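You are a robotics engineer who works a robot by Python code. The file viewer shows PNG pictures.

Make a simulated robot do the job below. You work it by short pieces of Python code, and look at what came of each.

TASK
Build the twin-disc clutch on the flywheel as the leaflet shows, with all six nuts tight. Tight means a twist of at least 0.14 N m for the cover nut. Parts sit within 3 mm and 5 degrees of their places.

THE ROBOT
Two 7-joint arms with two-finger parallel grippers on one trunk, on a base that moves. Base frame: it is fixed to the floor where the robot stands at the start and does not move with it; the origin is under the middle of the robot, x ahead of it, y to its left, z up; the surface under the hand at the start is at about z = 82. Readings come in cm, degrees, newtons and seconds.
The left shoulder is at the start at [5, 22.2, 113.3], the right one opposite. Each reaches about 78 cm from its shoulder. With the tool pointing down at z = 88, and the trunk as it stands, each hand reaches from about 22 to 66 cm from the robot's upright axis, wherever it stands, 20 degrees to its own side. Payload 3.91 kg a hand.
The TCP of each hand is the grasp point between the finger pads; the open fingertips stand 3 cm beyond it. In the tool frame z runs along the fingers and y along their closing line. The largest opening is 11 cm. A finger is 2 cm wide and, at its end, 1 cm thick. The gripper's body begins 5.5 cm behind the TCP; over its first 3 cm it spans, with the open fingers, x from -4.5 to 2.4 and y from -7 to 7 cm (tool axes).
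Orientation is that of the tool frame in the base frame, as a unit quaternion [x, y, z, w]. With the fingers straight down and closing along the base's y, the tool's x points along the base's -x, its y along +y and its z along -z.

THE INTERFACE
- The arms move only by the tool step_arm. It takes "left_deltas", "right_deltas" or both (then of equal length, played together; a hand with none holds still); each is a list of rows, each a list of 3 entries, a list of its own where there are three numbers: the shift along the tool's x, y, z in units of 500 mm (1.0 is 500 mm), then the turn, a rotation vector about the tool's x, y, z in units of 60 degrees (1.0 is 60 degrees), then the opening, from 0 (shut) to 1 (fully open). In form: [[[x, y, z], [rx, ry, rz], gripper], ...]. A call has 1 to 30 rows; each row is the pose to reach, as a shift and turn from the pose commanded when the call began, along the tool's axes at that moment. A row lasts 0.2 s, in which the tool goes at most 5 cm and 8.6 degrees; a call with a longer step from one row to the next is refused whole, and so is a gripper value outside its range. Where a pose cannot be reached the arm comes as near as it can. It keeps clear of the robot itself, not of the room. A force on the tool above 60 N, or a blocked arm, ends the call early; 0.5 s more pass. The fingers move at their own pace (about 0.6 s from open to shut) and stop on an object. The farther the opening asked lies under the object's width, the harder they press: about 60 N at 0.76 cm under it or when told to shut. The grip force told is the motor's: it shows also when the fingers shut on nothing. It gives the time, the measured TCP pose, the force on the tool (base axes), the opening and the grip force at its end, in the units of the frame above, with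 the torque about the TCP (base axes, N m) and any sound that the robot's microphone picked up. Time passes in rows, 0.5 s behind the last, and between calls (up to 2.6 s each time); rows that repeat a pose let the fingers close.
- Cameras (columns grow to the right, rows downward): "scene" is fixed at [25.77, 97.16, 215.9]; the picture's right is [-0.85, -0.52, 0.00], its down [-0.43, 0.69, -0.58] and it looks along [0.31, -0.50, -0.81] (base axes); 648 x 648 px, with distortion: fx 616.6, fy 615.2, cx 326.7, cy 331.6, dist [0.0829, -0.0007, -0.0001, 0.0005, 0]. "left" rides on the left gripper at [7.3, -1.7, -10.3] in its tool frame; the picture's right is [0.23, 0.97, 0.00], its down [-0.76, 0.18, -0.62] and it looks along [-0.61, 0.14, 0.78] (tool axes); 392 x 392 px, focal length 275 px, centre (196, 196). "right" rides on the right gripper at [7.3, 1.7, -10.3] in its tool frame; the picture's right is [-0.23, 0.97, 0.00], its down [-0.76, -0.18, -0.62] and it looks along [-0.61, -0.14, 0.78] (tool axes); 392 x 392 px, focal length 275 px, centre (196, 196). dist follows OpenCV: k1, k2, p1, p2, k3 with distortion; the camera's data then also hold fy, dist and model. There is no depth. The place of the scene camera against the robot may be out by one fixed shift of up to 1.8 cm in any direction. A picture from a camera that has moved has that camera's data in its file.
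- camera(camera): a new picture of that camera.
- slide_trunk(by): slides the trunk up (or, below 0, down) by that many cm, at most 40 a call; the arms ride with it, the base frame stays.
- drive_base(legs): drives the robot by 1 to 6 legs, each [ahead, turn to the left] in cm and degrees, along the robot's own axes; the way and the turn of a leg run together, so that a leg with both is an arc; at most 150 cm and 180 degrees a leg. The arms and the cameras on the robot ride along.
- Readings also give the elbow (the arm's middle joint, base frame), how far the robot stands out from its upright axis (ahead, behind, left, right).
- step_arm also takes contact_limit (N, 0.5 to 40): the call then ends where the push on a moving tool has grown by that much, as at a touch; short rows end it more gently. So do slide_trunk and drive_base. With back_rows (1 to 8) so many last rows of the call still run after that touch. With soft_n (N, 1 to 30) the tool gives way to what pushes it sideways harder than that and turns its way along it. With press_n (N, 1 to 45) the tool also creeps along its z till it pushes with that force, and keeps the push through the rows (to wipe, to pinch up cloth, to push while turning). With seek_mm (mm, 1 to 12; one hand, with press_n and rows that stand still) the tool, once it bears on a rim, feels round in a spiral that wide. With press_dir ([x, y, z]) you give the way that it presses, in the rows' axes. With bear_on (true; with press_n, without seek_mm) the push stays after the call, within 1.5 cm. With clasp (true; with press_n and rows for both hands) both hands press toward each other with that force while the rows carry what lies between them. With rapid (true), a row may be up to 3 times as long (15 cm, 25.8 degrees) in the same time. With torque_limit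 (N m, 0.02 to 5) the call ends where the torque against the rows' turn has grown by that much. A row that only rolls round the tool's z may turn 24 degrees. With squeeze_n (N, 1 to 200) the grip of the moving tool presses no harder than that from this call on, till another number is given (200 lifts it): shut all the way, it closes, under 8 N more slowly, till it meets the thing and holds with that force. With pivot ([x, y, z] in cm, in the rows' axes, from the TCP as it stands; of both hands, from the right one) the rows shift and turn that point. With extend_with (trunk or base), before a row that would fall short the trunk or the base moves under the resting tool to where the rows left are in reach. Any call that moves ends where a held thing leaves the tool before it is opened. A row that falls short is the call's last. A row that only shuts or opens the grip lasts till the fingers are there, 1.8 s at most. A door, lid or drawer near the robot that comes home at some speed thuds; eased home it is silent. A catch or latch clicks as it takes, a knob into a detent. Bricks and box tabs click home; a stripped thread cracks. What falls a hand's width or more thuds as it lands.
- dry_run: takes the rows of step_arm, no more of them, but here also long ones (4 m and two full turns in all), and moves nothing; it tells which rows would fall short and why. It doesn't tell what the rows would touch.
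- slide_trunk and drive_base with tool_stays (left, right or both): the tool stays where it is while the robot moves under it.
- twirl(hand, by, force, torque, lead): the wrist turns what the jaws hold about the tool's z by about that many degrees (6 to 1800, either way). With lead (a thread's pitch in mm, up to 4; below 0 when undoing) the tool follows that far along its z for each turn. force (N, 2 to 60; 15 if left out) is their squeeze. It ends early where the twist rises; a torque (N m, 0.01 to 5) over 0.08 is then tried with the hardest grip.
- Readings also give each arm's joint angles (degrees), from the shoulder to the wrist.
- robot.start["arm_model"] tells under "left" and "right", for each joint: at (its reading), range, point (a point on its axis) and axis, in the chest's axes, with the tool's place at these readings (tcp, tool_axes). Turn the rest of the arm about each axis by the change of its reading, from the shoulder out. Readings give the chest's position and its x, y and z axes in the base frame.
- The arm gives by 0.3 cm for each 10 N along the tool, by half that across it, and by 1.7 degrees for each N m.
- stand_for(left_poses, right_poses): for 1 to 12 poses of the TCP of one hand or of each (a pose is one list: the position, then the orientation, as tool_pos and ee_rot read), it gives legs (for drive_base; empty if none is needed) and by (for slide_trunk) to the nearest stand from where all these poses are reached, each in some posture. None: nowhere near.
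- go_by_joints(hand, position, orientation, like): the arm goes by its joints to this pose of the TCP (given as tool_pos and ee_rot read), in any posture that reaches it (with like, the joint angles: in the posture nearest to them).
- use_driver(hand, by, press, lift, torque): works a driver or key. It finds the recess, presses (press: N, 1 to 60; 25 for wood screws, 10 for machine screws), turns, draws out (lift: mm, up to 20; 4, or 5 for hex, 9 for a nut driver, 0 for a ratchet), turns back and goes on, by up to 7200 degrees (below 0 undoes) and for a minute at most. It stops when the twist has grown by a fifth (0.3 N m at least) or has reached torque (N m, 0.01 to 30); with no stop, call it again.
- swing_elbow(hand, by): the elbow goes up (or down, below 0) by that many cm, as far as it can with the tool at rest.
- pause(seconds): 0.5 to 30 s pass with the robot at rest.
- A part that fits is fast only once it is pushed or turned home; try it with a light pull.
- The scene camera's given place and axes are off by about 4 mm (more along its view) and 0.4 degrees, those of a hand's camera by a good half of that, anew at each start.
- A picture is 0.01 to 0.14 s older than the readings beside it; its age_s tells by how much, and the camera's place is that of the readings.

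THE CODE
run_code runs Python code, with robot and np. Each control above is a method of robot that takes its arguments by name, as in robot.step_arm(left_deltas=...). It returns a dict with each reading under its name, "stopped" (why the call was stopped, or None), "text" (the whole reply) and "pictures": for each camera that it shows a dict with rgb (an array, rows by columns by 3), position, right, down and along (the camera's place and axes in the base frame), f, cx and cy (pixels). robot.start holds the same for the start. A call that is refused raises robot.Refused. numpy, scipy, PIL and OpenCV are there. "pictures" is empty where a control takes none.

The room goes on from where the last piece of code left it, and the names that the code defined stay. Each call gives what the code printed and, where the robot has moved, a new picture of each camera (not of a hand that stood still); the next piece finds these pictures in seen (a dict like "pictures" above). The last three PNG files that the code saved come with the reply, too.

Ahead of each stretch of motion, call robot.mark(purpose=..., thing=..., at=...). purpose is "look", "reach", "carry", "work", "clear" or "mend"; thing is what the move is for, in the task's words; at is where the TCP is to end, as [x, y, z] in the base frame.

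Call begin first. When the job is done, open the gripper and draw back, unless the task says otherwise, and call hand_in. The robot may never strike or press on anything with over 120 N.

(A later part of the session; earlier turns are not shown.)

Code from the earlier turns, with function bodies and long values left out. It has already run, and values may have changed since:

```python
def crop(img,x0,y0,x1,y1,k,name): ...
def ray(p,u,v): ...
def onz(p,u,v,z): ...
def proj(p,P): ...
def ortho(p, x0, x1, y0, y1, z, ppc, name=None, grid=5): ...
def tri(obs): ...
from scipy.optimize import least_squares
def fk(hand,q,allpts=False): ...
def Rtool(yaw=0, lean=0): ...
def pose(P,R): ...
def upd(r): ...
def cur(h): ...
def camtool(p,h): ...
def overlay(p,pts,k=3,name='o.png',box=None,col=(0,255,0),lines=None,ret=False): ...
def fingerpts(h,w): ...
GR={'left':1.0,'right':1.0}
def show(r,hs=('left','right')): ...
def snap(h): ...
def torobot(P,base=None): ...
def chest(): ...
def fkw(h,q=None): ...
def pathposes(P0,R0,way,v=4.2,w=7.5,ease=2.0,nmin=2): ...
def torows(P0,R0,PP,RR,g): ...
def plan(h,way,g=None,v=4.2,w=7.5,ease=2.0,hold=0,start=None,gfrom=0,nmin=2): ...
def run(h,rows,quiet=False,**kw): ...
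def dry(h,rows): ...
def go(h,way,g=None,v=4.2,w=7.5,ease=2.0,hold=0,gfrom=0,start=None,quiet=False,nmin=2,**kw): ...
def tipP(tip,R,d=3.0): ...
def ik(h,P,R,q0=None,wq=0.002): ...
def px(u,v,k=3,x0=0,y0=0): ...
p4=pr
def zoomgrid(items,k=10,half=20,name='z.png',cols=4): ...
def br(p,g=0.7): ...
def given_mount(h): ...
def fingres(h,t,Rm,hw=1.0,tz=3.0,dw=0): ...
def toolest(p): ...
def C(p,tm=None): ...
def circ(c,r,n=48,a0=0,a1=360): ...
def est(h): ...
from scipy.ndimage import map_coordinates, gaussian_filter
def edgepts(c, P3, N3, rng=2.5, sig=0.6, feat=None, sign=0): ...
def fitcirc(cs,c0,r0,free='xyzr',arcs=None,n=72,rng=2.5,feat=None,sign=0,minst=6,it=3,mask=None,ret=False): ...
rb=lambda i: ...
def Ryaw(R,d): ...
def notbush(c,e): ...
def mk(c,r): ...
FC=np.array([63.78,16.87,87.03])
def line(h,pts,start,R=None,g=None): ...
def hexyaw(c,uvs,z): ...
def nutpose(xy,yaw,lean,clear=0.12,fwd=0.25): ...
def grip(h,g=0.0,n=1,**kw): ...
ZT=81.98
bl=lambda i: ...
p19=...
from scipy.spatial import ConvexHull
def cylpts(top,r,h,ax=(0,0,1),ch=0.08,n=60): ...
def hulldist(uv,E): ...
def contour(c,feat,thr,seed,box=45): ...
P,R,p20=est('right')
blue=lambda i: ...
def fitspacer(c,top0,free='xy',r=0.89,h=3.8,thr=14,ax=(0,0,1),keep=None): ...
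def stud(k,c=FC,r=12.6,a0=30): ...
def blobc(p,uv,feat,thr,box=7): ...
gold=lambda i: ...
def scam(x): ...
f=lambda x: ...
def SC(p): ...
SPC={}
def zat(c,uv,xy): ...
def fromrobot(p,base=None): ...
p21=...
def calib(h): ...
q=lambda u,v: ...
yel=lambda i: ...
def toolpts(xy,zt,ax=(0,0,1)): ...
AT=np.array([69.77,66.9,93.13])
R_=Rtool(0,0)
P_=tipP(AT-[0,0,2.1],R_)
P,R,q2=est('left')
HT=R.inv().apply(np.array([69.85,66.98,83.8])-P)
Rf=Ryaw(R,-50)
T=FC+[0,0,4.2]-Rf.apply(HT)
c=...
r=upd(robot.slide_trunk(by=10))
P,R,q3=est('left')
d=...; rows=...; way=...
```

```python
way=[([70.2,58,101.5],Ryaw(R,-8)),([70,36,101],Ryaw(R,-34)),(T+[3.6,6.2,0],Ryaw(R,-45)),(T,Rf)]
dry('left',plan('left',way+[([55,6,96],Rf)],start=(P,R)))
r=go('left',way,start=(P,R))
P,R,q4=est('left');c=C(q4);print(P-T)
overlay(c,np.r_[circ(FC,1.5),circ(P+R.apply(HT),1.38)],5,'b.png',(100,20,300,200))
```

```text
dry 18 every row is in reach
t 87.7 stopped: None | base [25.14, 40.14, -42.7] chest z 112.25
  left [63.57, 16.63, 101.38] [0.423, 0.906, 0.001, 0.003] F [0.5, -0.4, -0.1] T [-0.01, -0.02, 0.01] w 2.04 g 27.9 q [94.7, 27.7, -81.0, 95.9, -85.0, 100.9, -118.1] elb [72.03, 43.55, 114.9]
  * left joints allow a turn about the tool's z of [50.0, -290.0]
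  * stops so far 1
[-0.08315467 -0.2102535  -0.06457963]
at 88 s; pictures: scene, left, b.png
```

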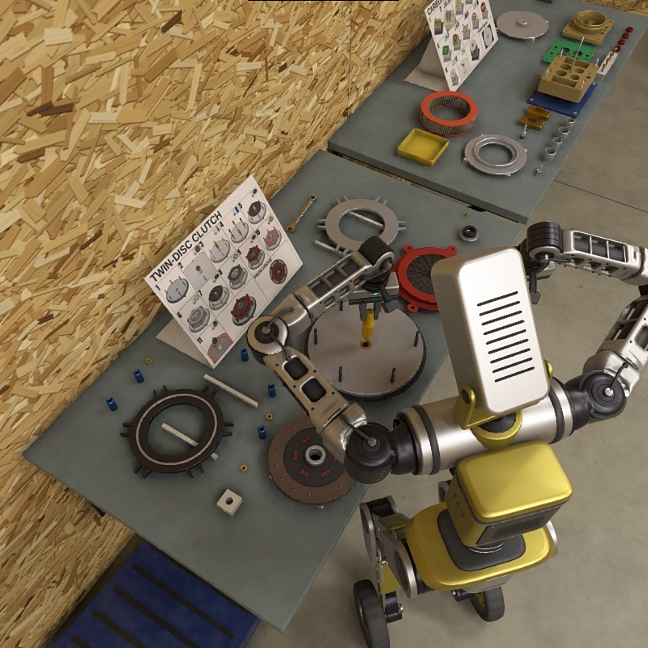

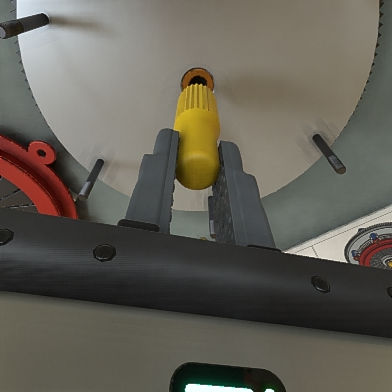

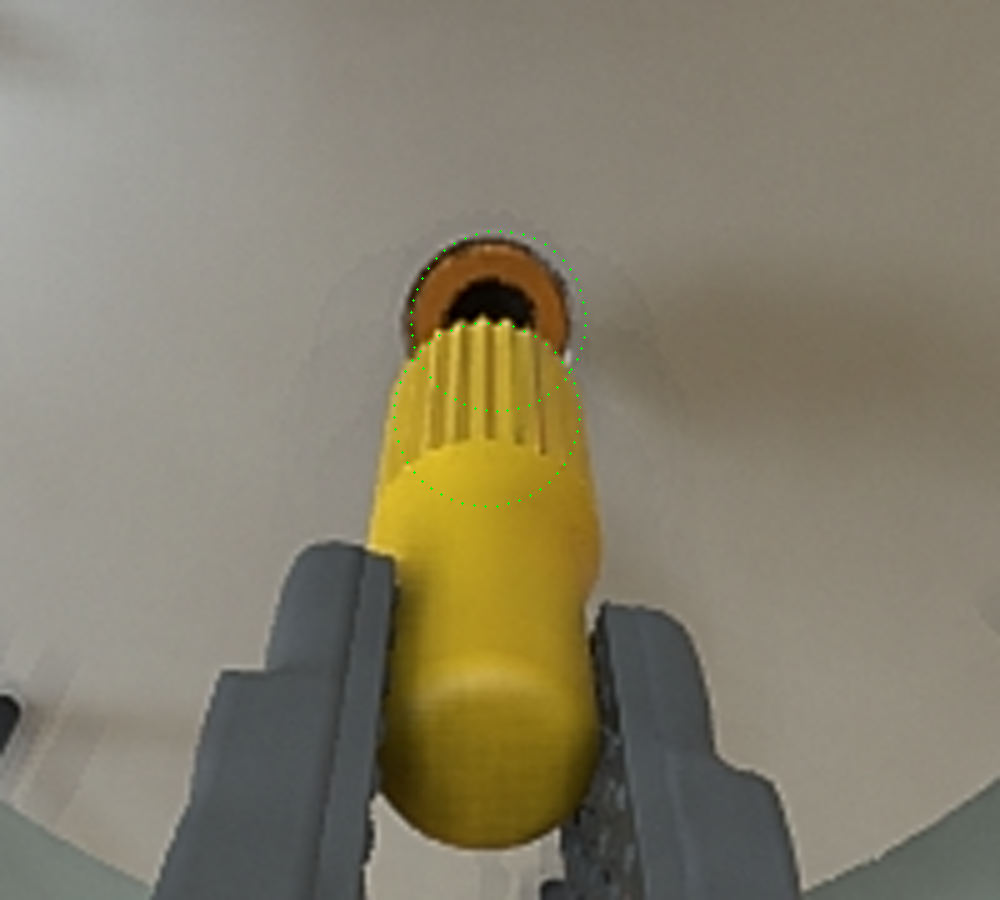

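```python
def notfinger(c,e): return ~((e[:,0]>110)&(e[:,0]<285)&(e[:,1]>120)|(e[:,1]>205+0.16*e[:,0]))
x1,i1=fitcirc([c],FC,14.41,'xyz',n=360,rng=3,sign=-1,minst=12,mask=notfinger);print(x1,i1)
print(fitcirc([c],FC,14.41,'xy',n=360,rng=3,sign=-1,minst=12,mask=notfinger))
x2,i2=fitcirc([c],[63.65,16.7,x1[2]],1.48,'xy',arcs=[(35,225)],n=50,rng=3,sign=1,minst=10);print(x2,i2)
x3,i3=fitcirc([c],[63.65,16.7,x1[2]-0.08],0.8,'xy',arcs=[(55,205)],n=40,rng=3,sign=1,feat=gold,minst=10);print(x3,i3)
b=P+R.apply(HT);x4,i4=fitcirc([c],b,1.38,'xy',arcs=[(70,190)],feat=lambda i:i[...,1]-i[...,2],sign=-1);print(b,x4,i4)
```

```text
[63.752 16.687 87.118 14.41 ] (134, 0.13)
(array([63.82 , 16.592, 87.03 , 14.41 ]), (112, 0.22))
[63.717 16.699 87.118  1.48 ] (49, 0.09)
[63.76  16.732 87.038  0.8  ] (40, 0.12)
[63.72343017 16.62597221 91.16543322] [63.666 16.63  91.165  1.38 ] (66, 0.16)
at 88 s; pictures: none, as the robot has not moved
```

```python
FB=np.array([63.74,16.70,87.12])
T=P+(FB-np.array([63.69,16.63,91.165]))
r=run('left',line('left',[T+[0,0,z] for z in (3.0,2.2,1.8,1.5,1.2,0.8,0.4,0.15,0,-0.15,-0.3)],(P,R)),contact_limit=5)
P,R,q5=est('left');c=C(q5);print(P-T)
overlay(c,np.r_[circ(FB,1.5),circ(P+R.apply(HT),1.38)],5,'b.png',(100,20,300,200))
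```

```text
t 90.7 stopped: None | base [25.14, 40.14, -42.7] chest z 112.26
  left [63.59, 16.74, 97.15] [0.422, 0.906, 0.003, 0.009] F [2.2, -1.2, 0.0] T [-0.13, -0.28, -0.04] w 2.04 g 28.7 q [90.6, 28.7, -83.5, 98.4, -89.5, 96.8, -117.5] elb [72.38, 44.16, 112.67]
  * left joints allow a turn about the tool's z of [50.0, -290.0]
  * stops so far 1
[-0.06159313  0.11046259 -0.25062957]
at 91 s; pictures: scene, left, b.png
```

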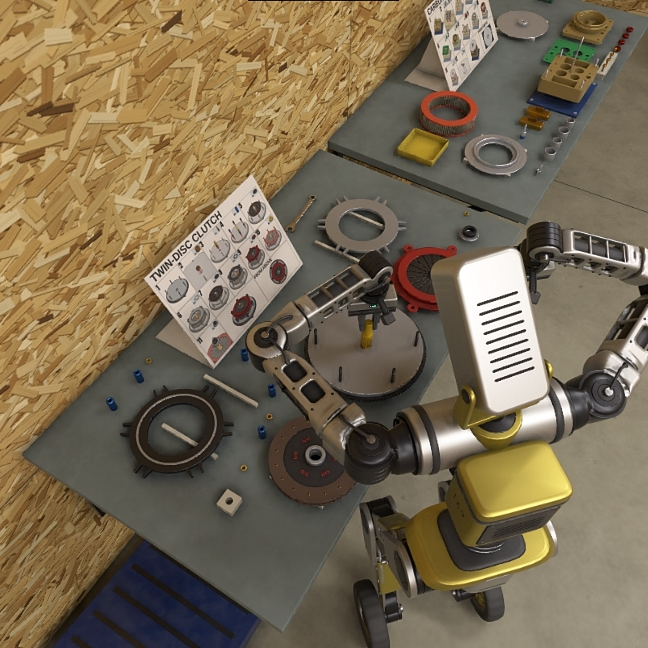

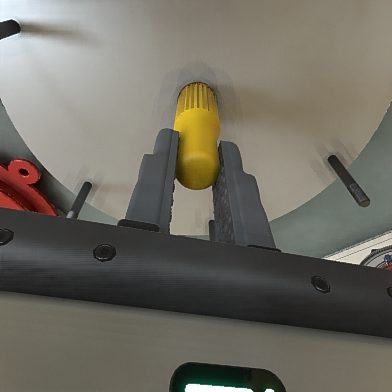

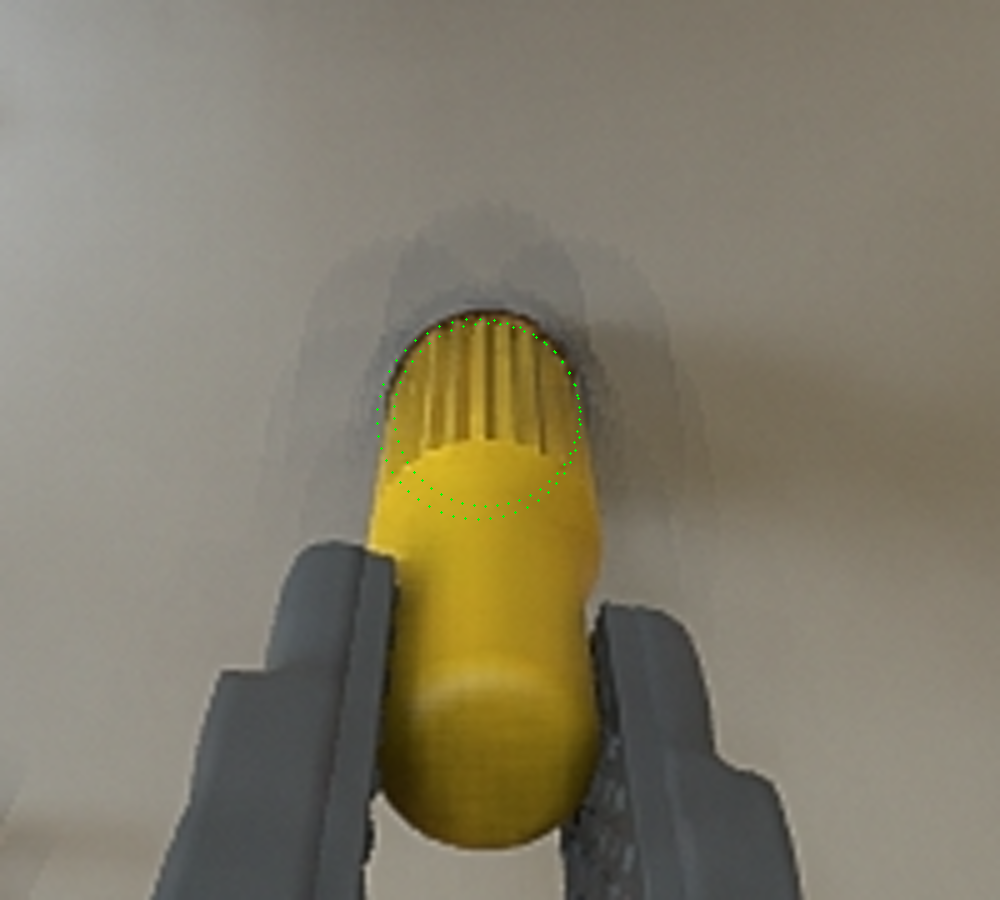

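```python
robot.mark(purpose='work',thing='alignment tool',at=(P-[0,0,.2]).tolist())
r=run('left',line('left',[P+[.08,-.05,-.1],P+[.12,-.07,-.22],P+[.12,-.07,-.35],P+[.12,-.07,-.5]],(P,R)),contact_limit=5)
P,R,q6=est('left');c=C(q6);print(P+R.apply(HT))
```

```text
t 92.3 stopped: stopped in row 4 (left hand): the force on the tool changed by as much as was asked; the commanded pose now lies on the row's line, as far along as the tool got | base [25.14, 40.14, -42.7] chest z 112.25
  left [63.73, 16.83, 96.83] [0.423, 0.906, 0.002, 0.005] F [0.5, 0.2, 1.7] T [-0.03, -0.04, 0.02] w 2.04 g 27.8 q [90.1, 28.8, -83.6, 97.7, -89.5, 96.6, -118.1] elb [72.43, 43.86, 112.56]
  * left joints allow a turn about the tool's z of [50.0, -290.0]
  * heard snap
  * stops so far 1
  * stopped in row 4 (left hand) the force on the tool changed by as much as was asked; the commanded pose now lies on the row's line, as far along as the tool got
[63.90462781 16.80224119 86.56200944]
at 92 s; pictures: scene, left
```

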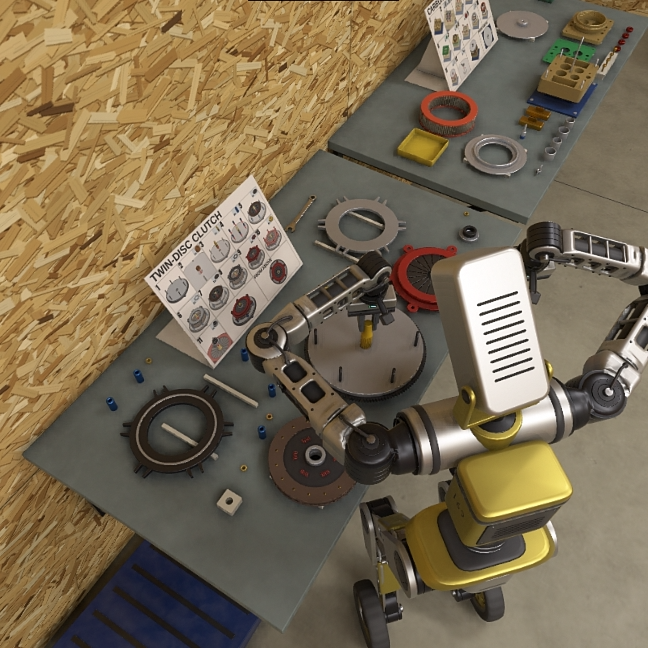

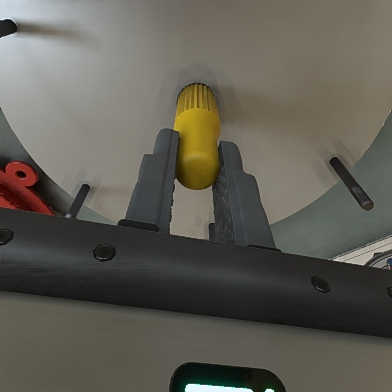

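```python
r=run('left',line('left',[P+[0,0,-z] for z in (.15,.3,.45,.6)],(P,R)),contact_limit=14)
P2,R2=cur('left')
r=run('left',line('left',[P2+[0,0,z] for z in (.15,.3,.42,.5)],(P2,R2)))
```

```text
t 93.4 stopped: None | base [25.14, 40.14, -42.7] chest z 112.21
  left [63.69, 16.85, 96.83] [0.422, 0.906, 0.001, 0.006] F [1.2, 0.3, 10.8] T [0.03, -0.03, -0.03] w 2.04 g 27.7 q [90.0, 28.8, -83.6, 98.0, -89.8, 96.4, -118.0] elb [72.43, 43.86, 112.56]
  * left joints allow a turn about the tool's z of [50.0, -290.0]
  * stops so far 1
t 94.4 stopped: None | base [25.14, 40.14, -42.7] chest z 112.24
  left [63.68, 16.8, 96.83] [0.423, 0.906, 0.004, 0.006] F [2.1, 1.5, 2.4] T [0.01, -0.17, -0.03] w 2.04 g 28.1 q [90.2, 28.5, -83.7, 97.7, -89.6, 96.7, -117.9] elb [72.2, 44.05, 112.52]
  * left joints allow a turn about the tool's z of [50.0, -290.0]
  * stops so far 1
at 94 s; pictures: scene
```

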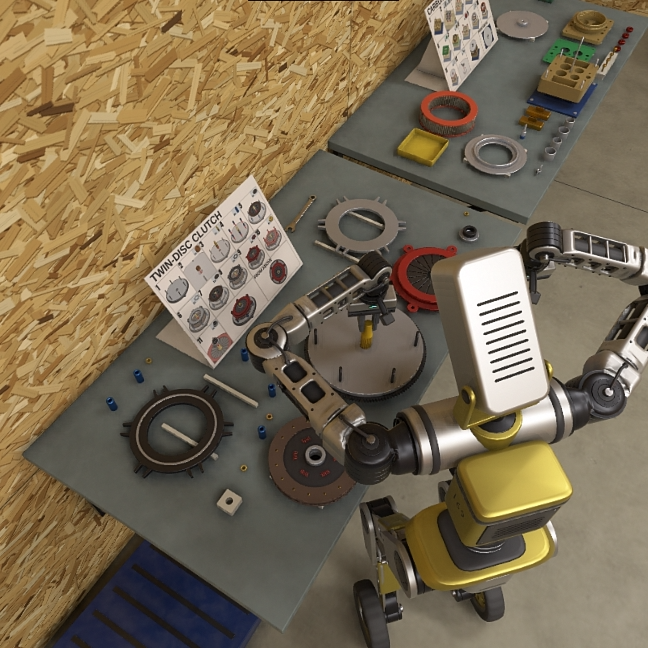

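```python
P2,R2=cur('left')
r=run('left',line('left',[P2+[0.05,0.03,z] for z in (.15,.28,.38,.38,.38)],(P2,R2)))
```

```text
t 95.5 stopped: None | base [25.14, 40.14, -42.7] chest z 112.24
  left [63.68, 16.65, 97.02] [0.423, 0.906, 0.003, 0.006] F [1.1, -0.2, -0.1] T [-0.09, -0.09, 0.02] w 2.04 g 27.8 q [90.4, 28.8, -83.4, 98.0, -89.4, 96.8, -117.9] elb [72.29, 43.86, 112.69]
  * left joints allow a turn about the tool's z of [50.0, -290.0]
  * stops so far 1
at 96 s; pictures: scene
```

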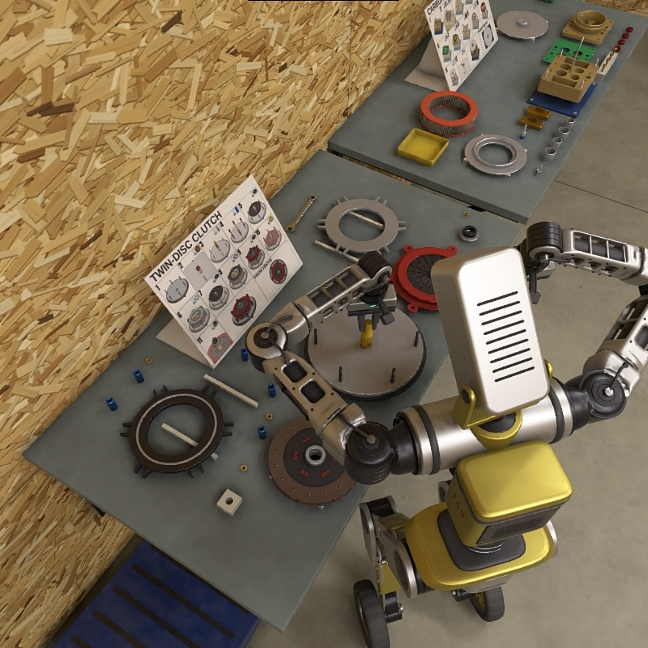

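```python
robot.mark(purpose='work',thing='alignment tool',at=(P2+[0,0,2]).tolist())
P3,R3=cur('left')
r=run('left',line('left',[P3+[0.03,0,z] for z in (.4,1.0,1.6,2.0)],(P3,R3)),contact_limit=8)
P,R,q7=est('left');c=C(q7)
overlay(c,None,6,'b.png',(130,30,270,170))
ps=snap('scene');crop(ps['rgb'],335,300,400,365,12,'a.png')
```

```text
t 96.9 stopped: None | base [25.14, 40.14, -42.7] chest z 112.25
  left [63.74, 16.69, 99.05] [0.423, 0.906, 0.003, 0.003] F [-0.3, -0.5, -1.0] T [-0.01, 0.01, -0.01] w 2.04 g 28.1 q [92.3, 28.5, -82.1, 97.1, -87.3, 98.9, -118.1] elb [72.44, 43.85, 113.48]
  * left joints allow a turn about the tool's z of [50.0, -290.0]
  * stops so far 1
at 97 s; pictures: scene, left, b.png, a.png
```

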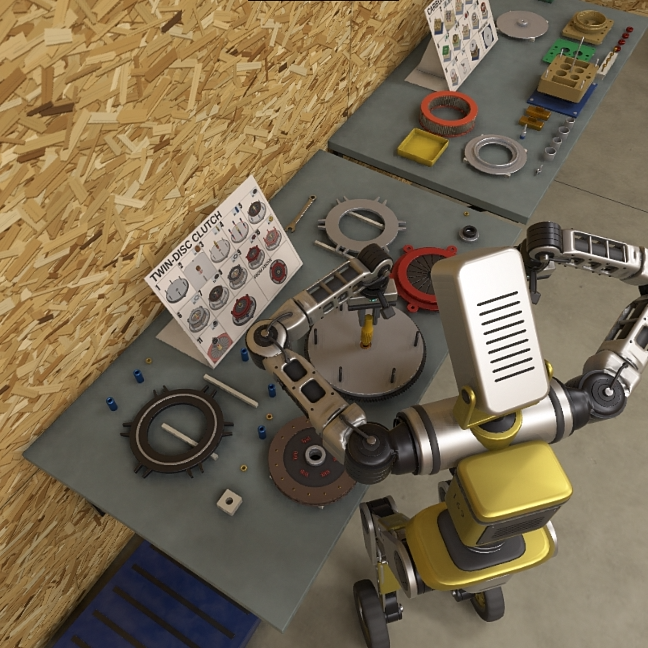

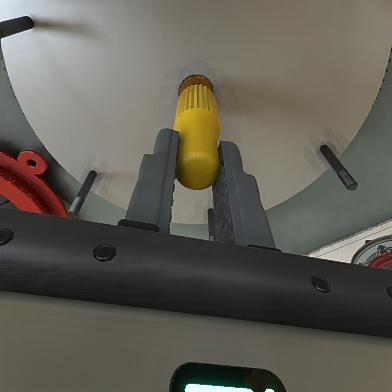

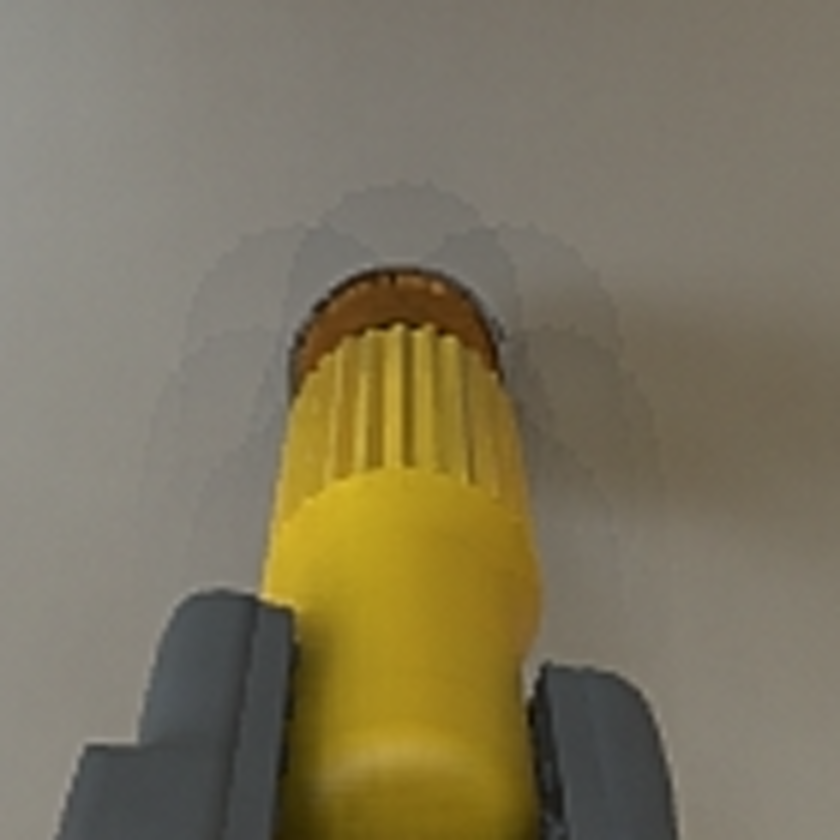

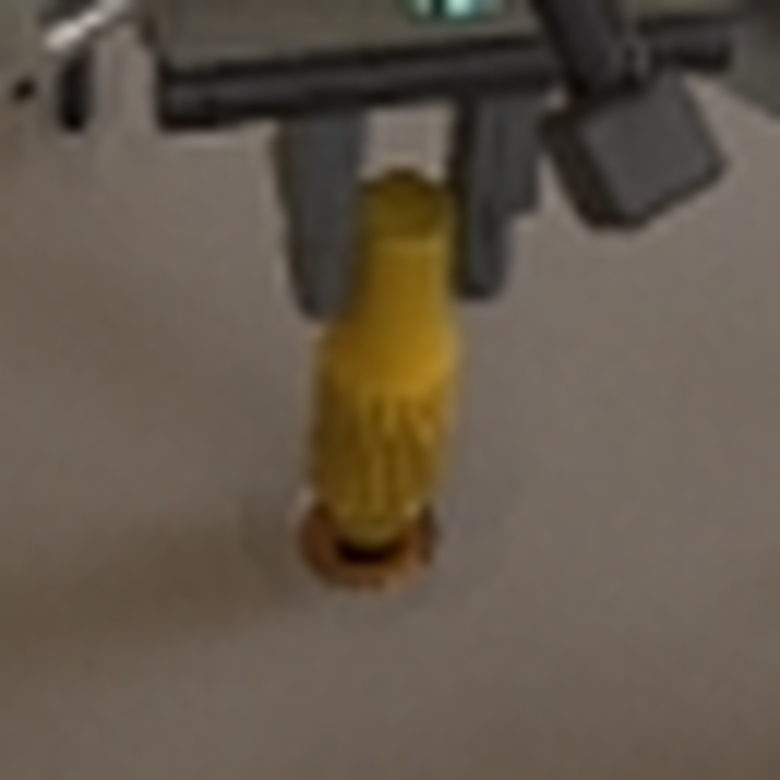

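```python
P3,R3=cur('left')
robot.mark(purpose='work',thing='alignment tool',at=[63.75,16.75,96.8])
r=run('left',line('left',[P3+[0.04,0.02,-z] for z in (.5,.9,1.4,1.9,2.15)],(P3,R3)),contact_limit=6)
if not r['stopped']:
    P3,R3=cur('left')
    r=run('left',line('left',[P3+[0.0,0.0,-z] for z in (.25,.5,.75,1.0,1.25,1.5)],(P3,R3)),contact_limit=22)
```

```text
t 98.3 stopped: None | base [25.14, 40.14, -42.7] chest z 112.25
  left [63.76, 16.71, 96.9] [0.423, 0.906, 0.002, 0.004] F [-0.4, 0.1, -0.3] T [-0.02, 0.02, -0.01] w 2.04 g 28.3 q [90.1, 28.8, -83.4, 97.7, -89.5, 96.8, -118.3] elb [72.36, 44.17, 112.31]
  * left joints allow a turn about the tool's z of [50.0, -290.0]
  * stops so far 1
t 100.2 stopped: stopped in row 6 (left hand): the force on the tool changed by as much as was asked; the commanded pose now lies on the row's line, as far along as the tool got | base [25.14, 40.14, -42.7] chest z 112.23
  left [63.93, 16.75, 96.74] [0.423, 0.906, 0.002, 0.004] F [0.8, -1.6, 1.8] T [0.0, -0.01, 0.02] w 2.04 g 28.0 q [89.9, 28.9, -83.3, 97.7, -89.6, 96.8, -118.2] elb [72.39, 44.03, 112.32]
  * left joints allow a turn about the tool's z of [50.0, -290.0]
  * stops so far 1
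  * stopped in row 6 (left hand) the force on the tool changed by as much as was asked; the commanded pose now lies on the row's line, as far along as the tool got
at 100 s; pictures: scene, left
```

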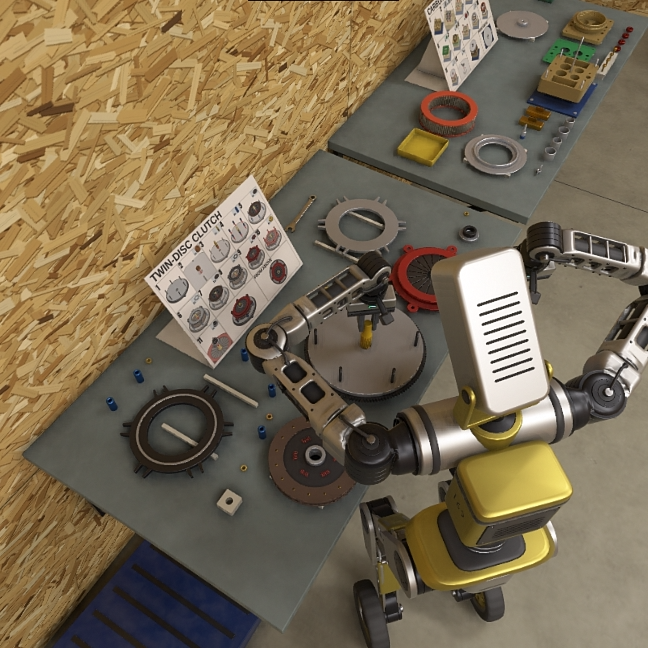

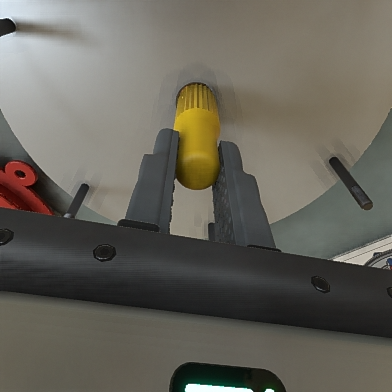

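```python
FC=np.array([63.78,16.8,87.07]);SH=5.75;HS=3.89
def stud(k,c=None): c=FC if c is None else c;a=np.radians(30+60*k);return c+[12.5*np.cos(a),12.5*np.sin(a),0]
def both(rl,rr,quiet=False,**kw):
    n=max(len(rl),len(rr));rl=rl+[rl[-1]]*(n-len(rl));rr=rr+[rr[-1]]*(n-len(rr))
    d=robot.dry_run(left_deltas=rl,right_deltas=rr)
    if 'every row' not in d['text']: print('DRY',d['text']);return None
    r=upd(robot.step_arm(left_deltas=rl,right_deltas=rr,**kw));GR['left']=rl[-1][2];GR['right']=rr[-1][2]
    if not quiet: show(r)
    return r
def safe(h,rows,**kw):
    d=robot.dry_run(**{h+'_deltas':rows})
    if 'every row' not in d['text']: raise RuntimeError(d['text'])
    return run(h,rows,**kw)
def inhand(p,top0=None):
    P,R=toolest(p);top0=P+R.apply([0,0,1.1]) if top0 is None else top0
    z,e,E=fitspacer(C(p),top0,'xyz',r=0.888,h=HS,thr=8);return z[:3],e
P,R,p=est('left');Pr,Rr,pr=est('right')
top,e=inhand(pr);HR=Rr.inv().apply(top-Pr);print('right spacer top in tool',HR,e)
SPC['e']=np.array([72.85,49.55]);SPC['d']=np.array([77.25,38.9]);SPC['c']=np.array([89.43,33.8])
Rl=Rtool(-25,0);Pl=tipP(np.r_[SPC['e'],ZT+HS-1.9],Rl)
rl=line('left',[P+[0,0,.05],P+[0,0,.1]],(P,R),g=0.34)+plan('left',[(P+[0,0,4.5],R),([69,33,101],Rtool(-38,0)),(Pl+[0,0,5],Rl)],g=0.34,start=(P,R))
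Rs=Ryaw(Rr,20);T=stud(3)+[0,0,SH+2.8+HS]-Rs.apply(HR)
rr=[[[0,0,0],[0,0,0],0.0]]*6+plan('right',[(T+[-2,-1.5,3],Rs),(T,Rs)],start=(Pr,Rr))
robot.mark(purpose='carry',thing='spacer',at=(T-[0,0,8.5]).tolist())
r=both(rl,rr)
Pr,Rr,pr=est('right');P,R,p=est('left')
overlay(C(pr),cylpts(stud(3)+[0,0,SH],.4,SH,n=20),5,'a.png',(100,20,300,200))
overlay(C(p),cylpts(np.r_[SPC['e'],ZT+HS],.89,HS,n=20),5,'b.png',(100,20,300,200))
```

```text
right spacer top in tool [-0.19967019 -0.04394268  1.14991909] 1.05
t 103.9 stopped: None | base [25.14, 40.14, -42.7] chest z 111.98
  left [72.65, 49.72, 92.03] [0.218, 0.976, 0.0, -0.003] F [-0.3, 0.1, -0.2] T [0.0, 0.0, 0.03] w 3.74 g 0.0 q [77.2, 98.6, -80.7, 128.6, -90.2, 86.5, -132.1] elb [62.41, 76.37, 113.0]
  right [52.54, 10.66, 100.51] [0.24, 0.962, -0.033, 0.125] F [-0.1, -0.3, -0.1] T [0.0, 0.02, 0.02] w 1.7 g 20.9 q [98.9, 24.8, -85.9, 112.5, -93.9, 90.0, -107.0] elb [26.63, -5.9, 116.74]
  * left joints allow a turn about the tool's z of [40.0, -300.0]
  * right joints allow a turn about the tool's z of [280.0, -60.0]
  * stops so far 1
at 104 s; pictures: scene, right, left, a.png, b.png
```

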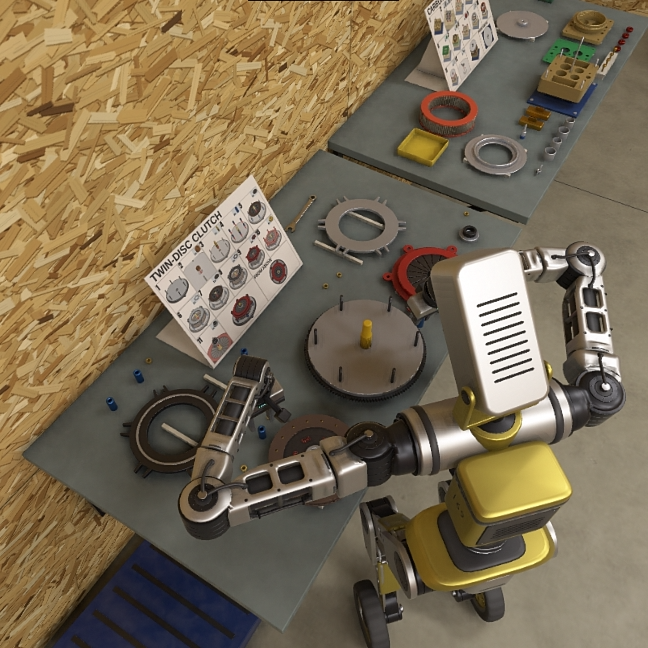

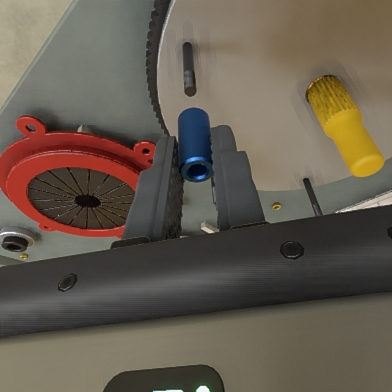

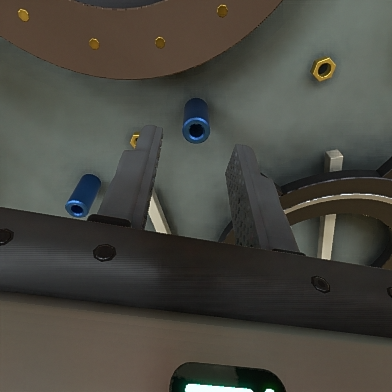

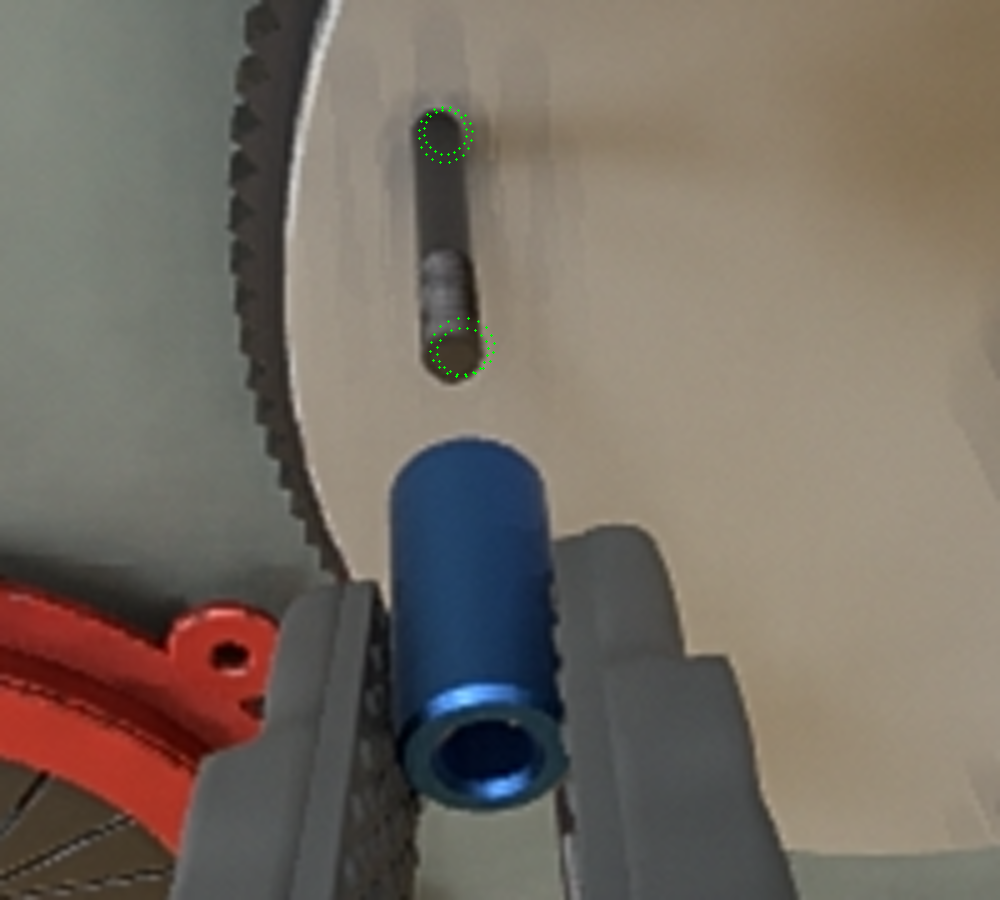

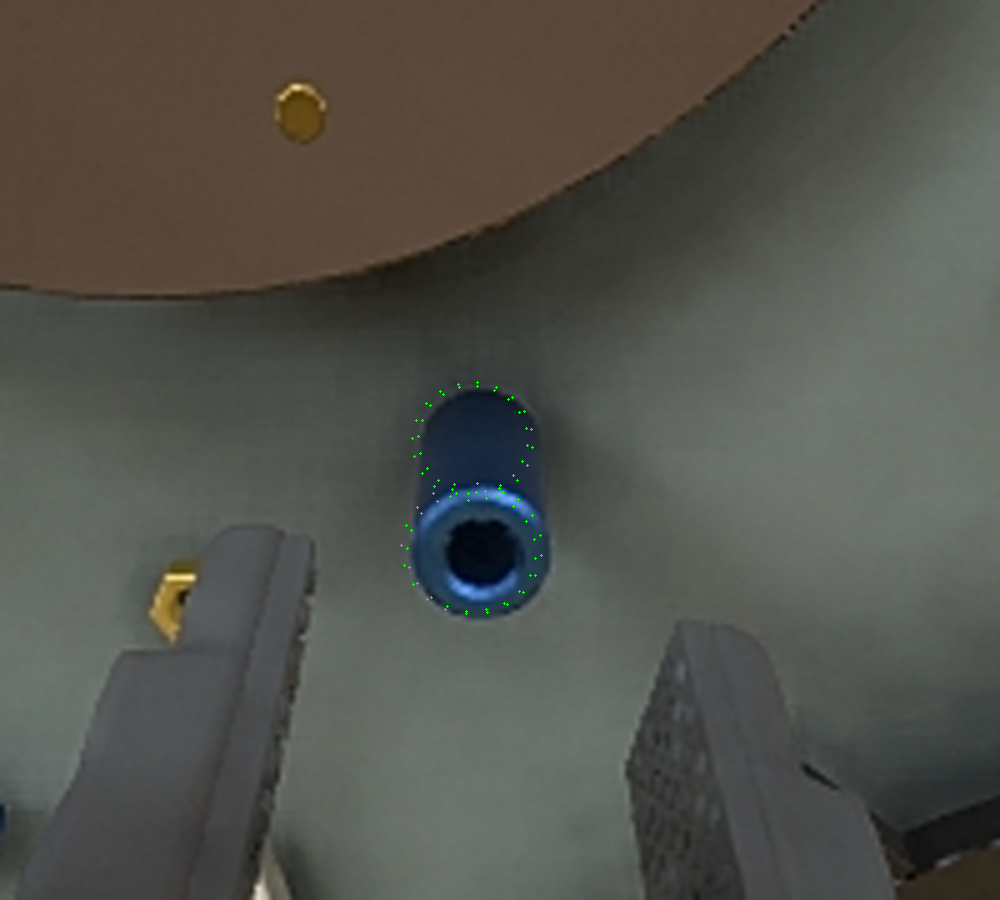

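```python
def snapedges(c,uv,n,rng,feat=None,sign=0,sig=0.5):
    img=c['rgb'].astype(float);F=img if feat is None else feat(img)[...,None]
    s_=np.arange(-rng-.5,rng+.51,.125);Q=uv[:,None,:]+s_[None,:,None]*n[:,None,:]
    V=np.stack([map_coordinates(gaussian_filter(F[...,k],sig),[Q[...,1],Q[...,0]],order=3,mode='nearest') for k in range(F.shape[2])],-1)
    D=V[:,8:]-V[:,:-8];G=np.linalg.norm(D,axis=2) if not sign else sign*D.mean(2)
    j=G.argmax(1);ok=(j>0)&(j<G.shape[1]-1)&(uv.min(1)>2)&(uv.max(1)<img.shape[0]-3)
    return uv+s_[4:-4][j][:,None]*n,G.max(1)*ok
def hullsamples(uv,step=0.8):
    V=uv[ConvexHull(uv).vertices];V=np.r_[V,V[:1]];d=np.linalg.norm(np.diff(V,axis=0),axis=1);cum=np.r_[0,np.cumsum(d)]
    t=np.arange(0,cum[-1],step);i=np.searchsorted(cum,t,side='right')-1;T_=(V[i+1]-V[i])/d[i][:,None]
    return V[i]+T_*(t-cum[i])[:,None],np.stack([T_[:,1],-T_[:,0]],-1)
def fitsil(c,model,x0,feat=None,sign=0,rng=3,minst=6,mask=None,prior=None,it=4):
    x=np.array(x0,float)
    for _ in range(it):
        uv,n=hullsamples(proj(c,model(x)));E,st=snapedges(c,uv,n,rng,feat,sign);ok=st>minst
        if mask is not None: ok&=mask(E,n)
        E=E[ok]
        f=lambda y:np.r_[hulldist(proj(c,model(y)),E),(prior(y) if prior else [])]
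        o=least_squares(f,x,loss='soft_l1' if _==0 else 'cauchy',f_scale=0.35);x=o.x;rng=max(1.3,rng*.65)
    return x.round(3),(len(E),float(np.median(abs(o.fun[:len(E)])).round(2))),E
def spacer_fit(c,top,free_z=True,tilt=False):
    if tilt: return fitsil(c,lambda x:cylpts(x[:3],.888,HS,(x[3],x[4],1)),np.r_[top,0,0],feat=blue,sign=-1,minst=3)
    if free_z: return fitsil(c,lambda x:cylpts(x,.888,HS),top,feat=blue,sign=-1,minst=3)
    return fitsil(c,lambda x:cylpts([x[0],x[1],top[2]],.888,HS),top[:2],feat=blue,sign=-1,minst=3)
c=C(pr)
xs,i,E=spacer_fit(c,Pr+Rr.apply(HR));print(xs,i,Rr.inv().apply(xs-Pr))
print(spacer_fit(c,xs,tilt=True)[:2])
for pp in (p20,p21):
    P_,R_=toolest(pp);x,i,_=spacer_fit(C(pp),P_+R_.apply(HR));print(R_.inv().apply(x-P_),i)
st=stud(3)
print(fitsil(c,lambda x:cylpts([x[0],x[1],FC[2]+x[3]],x[2],x[3]+0.05,ch=0.05),[st[0],st[1],.38,SH],sign=1)[:2])
x,i,E2=fitsil(c,lambda x:cylpts([x[0],x[1],x[2]],.385,SH+0.05,ch=0.05),st+[0,0,SH],sign=1);print(x,i,st)
print(fitcirc([c],FC,14.41,'xyz',n=360,rng=3,sign=-1,minst=12,mask=notfinger))
print([spacer_fit(C(pp),[102.75,-43.4,ZT+HS],True)[:2] for pp in (p4,p19)])
zoomgrid([(pr,192,70,E2),(pr,195,145,E)],k=7,half=45,name='a.png')
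```

```text
[53.239 10.229 99.079] (166, 0.09) [-0.41494907 -0.08636221  1.6103682 ]
(array([53.899,  9.635, 98.621,  0.146, -0.134]), (218, 0.25))
[-0.42914402 -0.08071347  1.63235496] (185, 0.16)
[-0.31293272 -0.05320275  1.29897499] (182, 0.29)
(array([52.903, 10.419,  0.373,  5.824]), (153, 0.08))
[52.937 10.392 92.788] (152, 0.18) [52.95468245 10.55       87.07      ]
(array([63.551, 16.775, 87.073, 14.41 ]), (57, 0.15))
[(array([103.215, -43.708,  85.279]), (217, 0.08)), (array([103.102, -43.642,  85.307]), (163, 0.17))]
at 104 s; pictures: a.png
```

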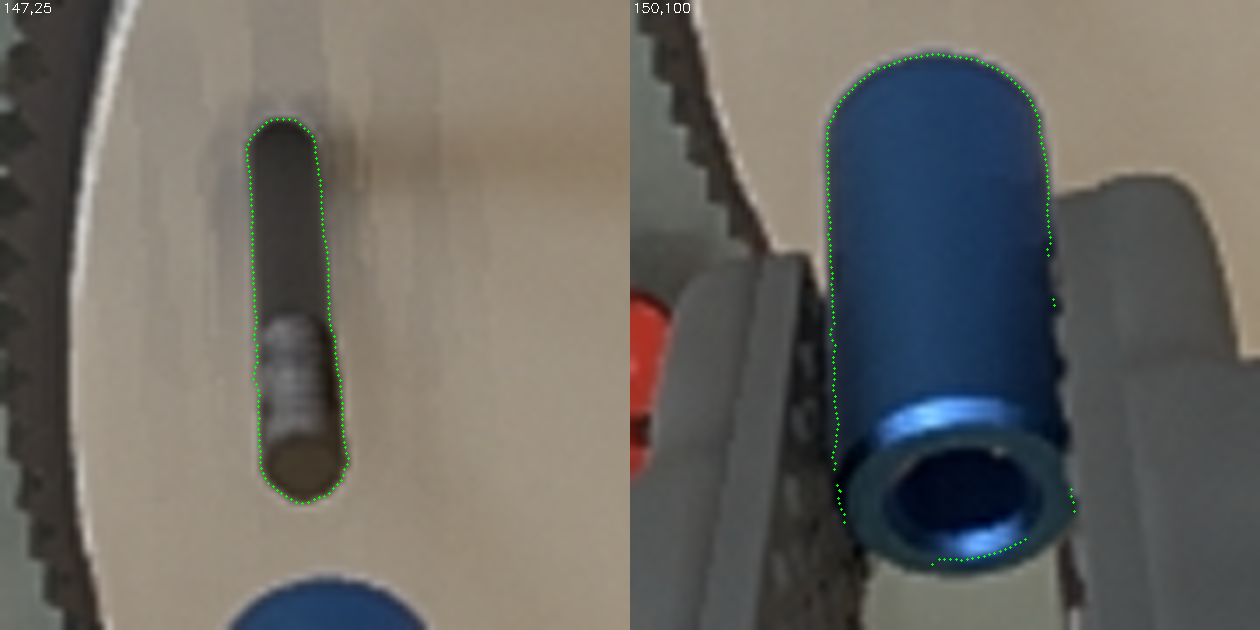

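```python
for pp,xy in ((p4,[102.8,-43.3]),(p19,[102.72,-43.4]),(p20,[102.52,-43.47]),(p,SPC['e'])):
    print(fitsil(C(pp),lambda x:cylpts([x[0],x[1],ZT+x[3]],x[2],x[3],ch=0.1),[xy[0],xy[1],.89,3.89],rng=2,minst=5)[:2])
def spacer_fit(c,top,free_z=True,tilt=False,rng=2.5,zs=0.15):
    top=np.array(top,float)
    if tilt: return fitsil(c,lambda x:cylpts(x[:3],RS,HS,(x[3],x[4],1),ch=.1),np.r_[top,0,0],minst=5,rng=rng)
    if free_z: return fitsil(c,lambda x:cylpts(x,RS,HS,ch=.1),top,minst=5,rng=rng)
    return fitsil(c,lambda x:cylpts([x[0],x[1],top[2]],RS,HS,ch=.1),top[:2],minst=5,rng=rng)
RS=0.88
for pp in (p20,p21,pr):
    P_,R_=toolest(pp);x,i,E=spacer_fit(C(pp),P_+R_.apply([-.1,0,1.0]));print(R_.inv().apply(x-P_),i,spacer_fit(C(pp),x,tilt=True,rng=1.5)[:2])
zoomgrid([(pr,195,145,E)],k=7,half=45,name='a.png')
```

```text
(array([102.841, -43.331,   0.877,   3.895]), (234, 0.08))
(array([102.751, -43.433,   0.874,   3.91 ]), (182, 0.08))
(array([102.535, -43.48 ,   0.853,   3.895]), (215, 0.18))
(array([72.955, 49.65 ,  0.879,  3.927]), (146, 0.08))
[-0.17245051 -0.02213786  1.02442705] (208, 0.21) (array([ 1.03016e+02, -4.37990e+01,  8.54330e+01,  6.20000e-02,
       -4.60000e-02]), (219, 0.18))
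[-0.17015924 -0.03045952  1.00516642] (212, 0.21) (array([6.4951e+01, 4.3300e-01, 9.9427e+01, 9.1000e-02, 6.5000e-02]), (222, 0.24))
[-0.16093689 -0.02842007  0.99732047] (201, 0.2) (array([ 5.3219e+01,  1.0159e+01,  9.9315e+01,  4.9000e-02, -6.1000e-02]), (227, 0.17))
at 104 s; pictures: a.png
```

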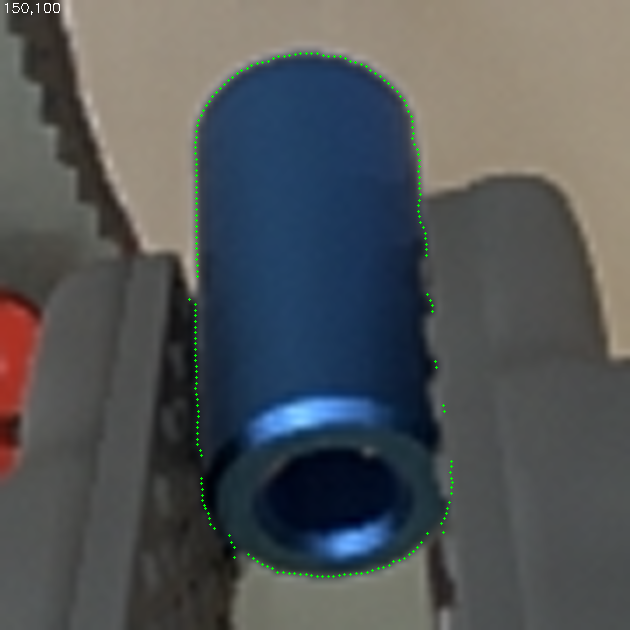

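```python
RS=0.877;HS=3.9;SH=5.8
HR=np.array([-0.125,-0.02,0.95])
def slide_on(h,P,R,Htop,sxy,ztop_stud,lim=6):
    T=np.r_[sxy,ztop_stud+HS]-R.apply(Htop)   # spacer's bottom at the stud's tip
    rows=line(h,[T+[0,0,z] for z in (1.2,0.4,0.1,-0.2,-0.6,-2,-3.5,-5,-SH+.3,-SH,-SH-.25,-SH-.5,-SH-.7)],(P,R))
    r=run(h,rows,contact_limit=lim);P2,R2,p=est(h);print('depth',(T-P2).round(2));return P2,R2,p
Pr,Rr,pr=slide_on('right',Pr,Rr,HR,[52.92,10.41],92.85)
overlay(C(pr),None,5,'a.png',(100,40,300,220))
```

```text
t 107.0 stopped: stopped in row 7 (right hand): the force on the tool changed by as much as was asked; the commanded pose now lies on the row's line, as far along as the tool got | base [25.14, 40.14, -42.7] chest z 111.97
  right [52.6, 10.77, 95.58] [0.24, 0.962, -0.035, 0.124] F [-3.1, -0.9, 0.3] T [-0.06, 0.11, -0.03] w 1.7 g 20.0 q [93.9, 24.7, -90.3, 113.3, -100.5, 86.1, -105.7] elb [26.73, -5.97, 113.61]
  * right joints allow a turn about the tool's z of [290.0, -60.0]
  * stops so far 1
  * stopped in row 7 (right hand) the force on the tool changed by as much as was asked; the commanded pose now lies on the row's line, as far along as the tool got
depth [-0.07 -0.14  2.04]
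at 107 s; pictures: scene, right, a.png
```

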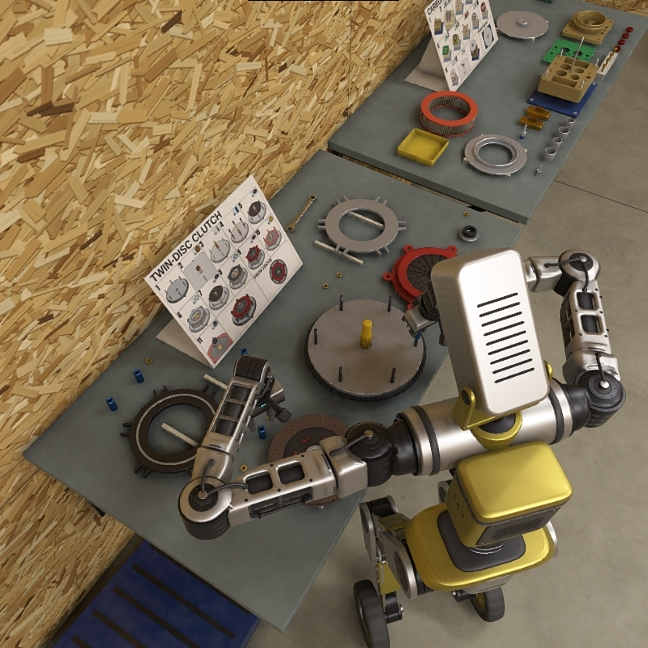

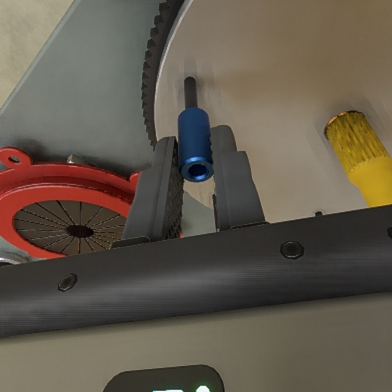

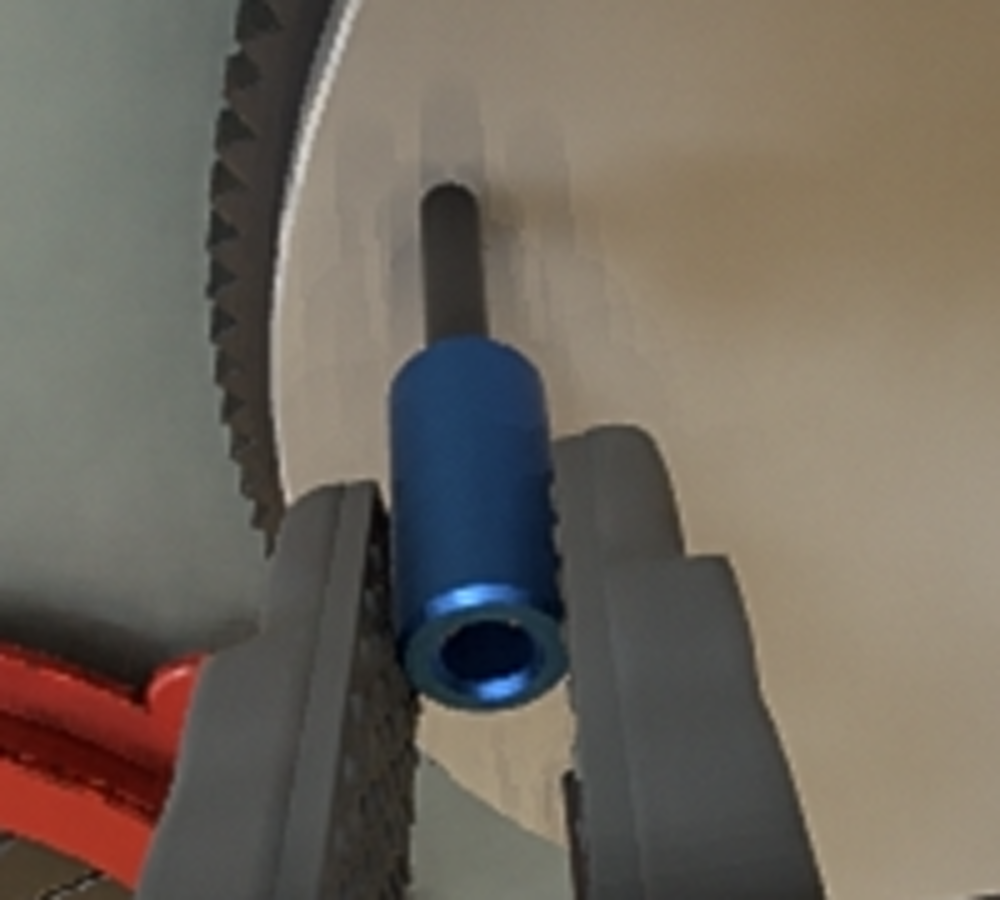

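```python
rem=SH-2.04
r=run('right',line('right',[Pr+[-.1,-.04,-z] for z in (.3,1.2,2.2,3.1,rem-.2,rem+.05,rem+.3,rem+.55,rem+.8)],(Pr,Rr)),contact_limit=9)
Pr,Rr,pr=est('right');print((Pr+Rr.apply(HR)).round(2))
overlay(C(pr),None,5,'a.png',(100,40,300,220))
```

```text
t 109.8 stopped: stopped in row 9 (right hand): the force on the tool changed by as much as was asked; the commanded pose now lies on the row's line, as far along as the tool got | base [25.14, 40.14, -42.7] chest z 111.97
  right [52.63, 10.65, 91.69] [0.24, 0.962, -0.034, 0.125] F [-1.0, -0.8, 1.0] T [-0.02, -0.01, 0.02] w 1.7 g 20.2 q [89.9, 24.9, -93.7, 113.6, -106.1, 82.9, -104.8] elb [27.24, -6.07, 111.9]
  * right joints allow a turn about the tool's z of [290.0, -70.0]
  * stops so far 1
  * stopped in row 9 (right hand) the force on the tool changed by as much as was asked; the commanded pose now lies on the row's line, as far along as the tool got
[52.91 10.45 90.84]
at 110 s; pictures: scene, right, a.png
```

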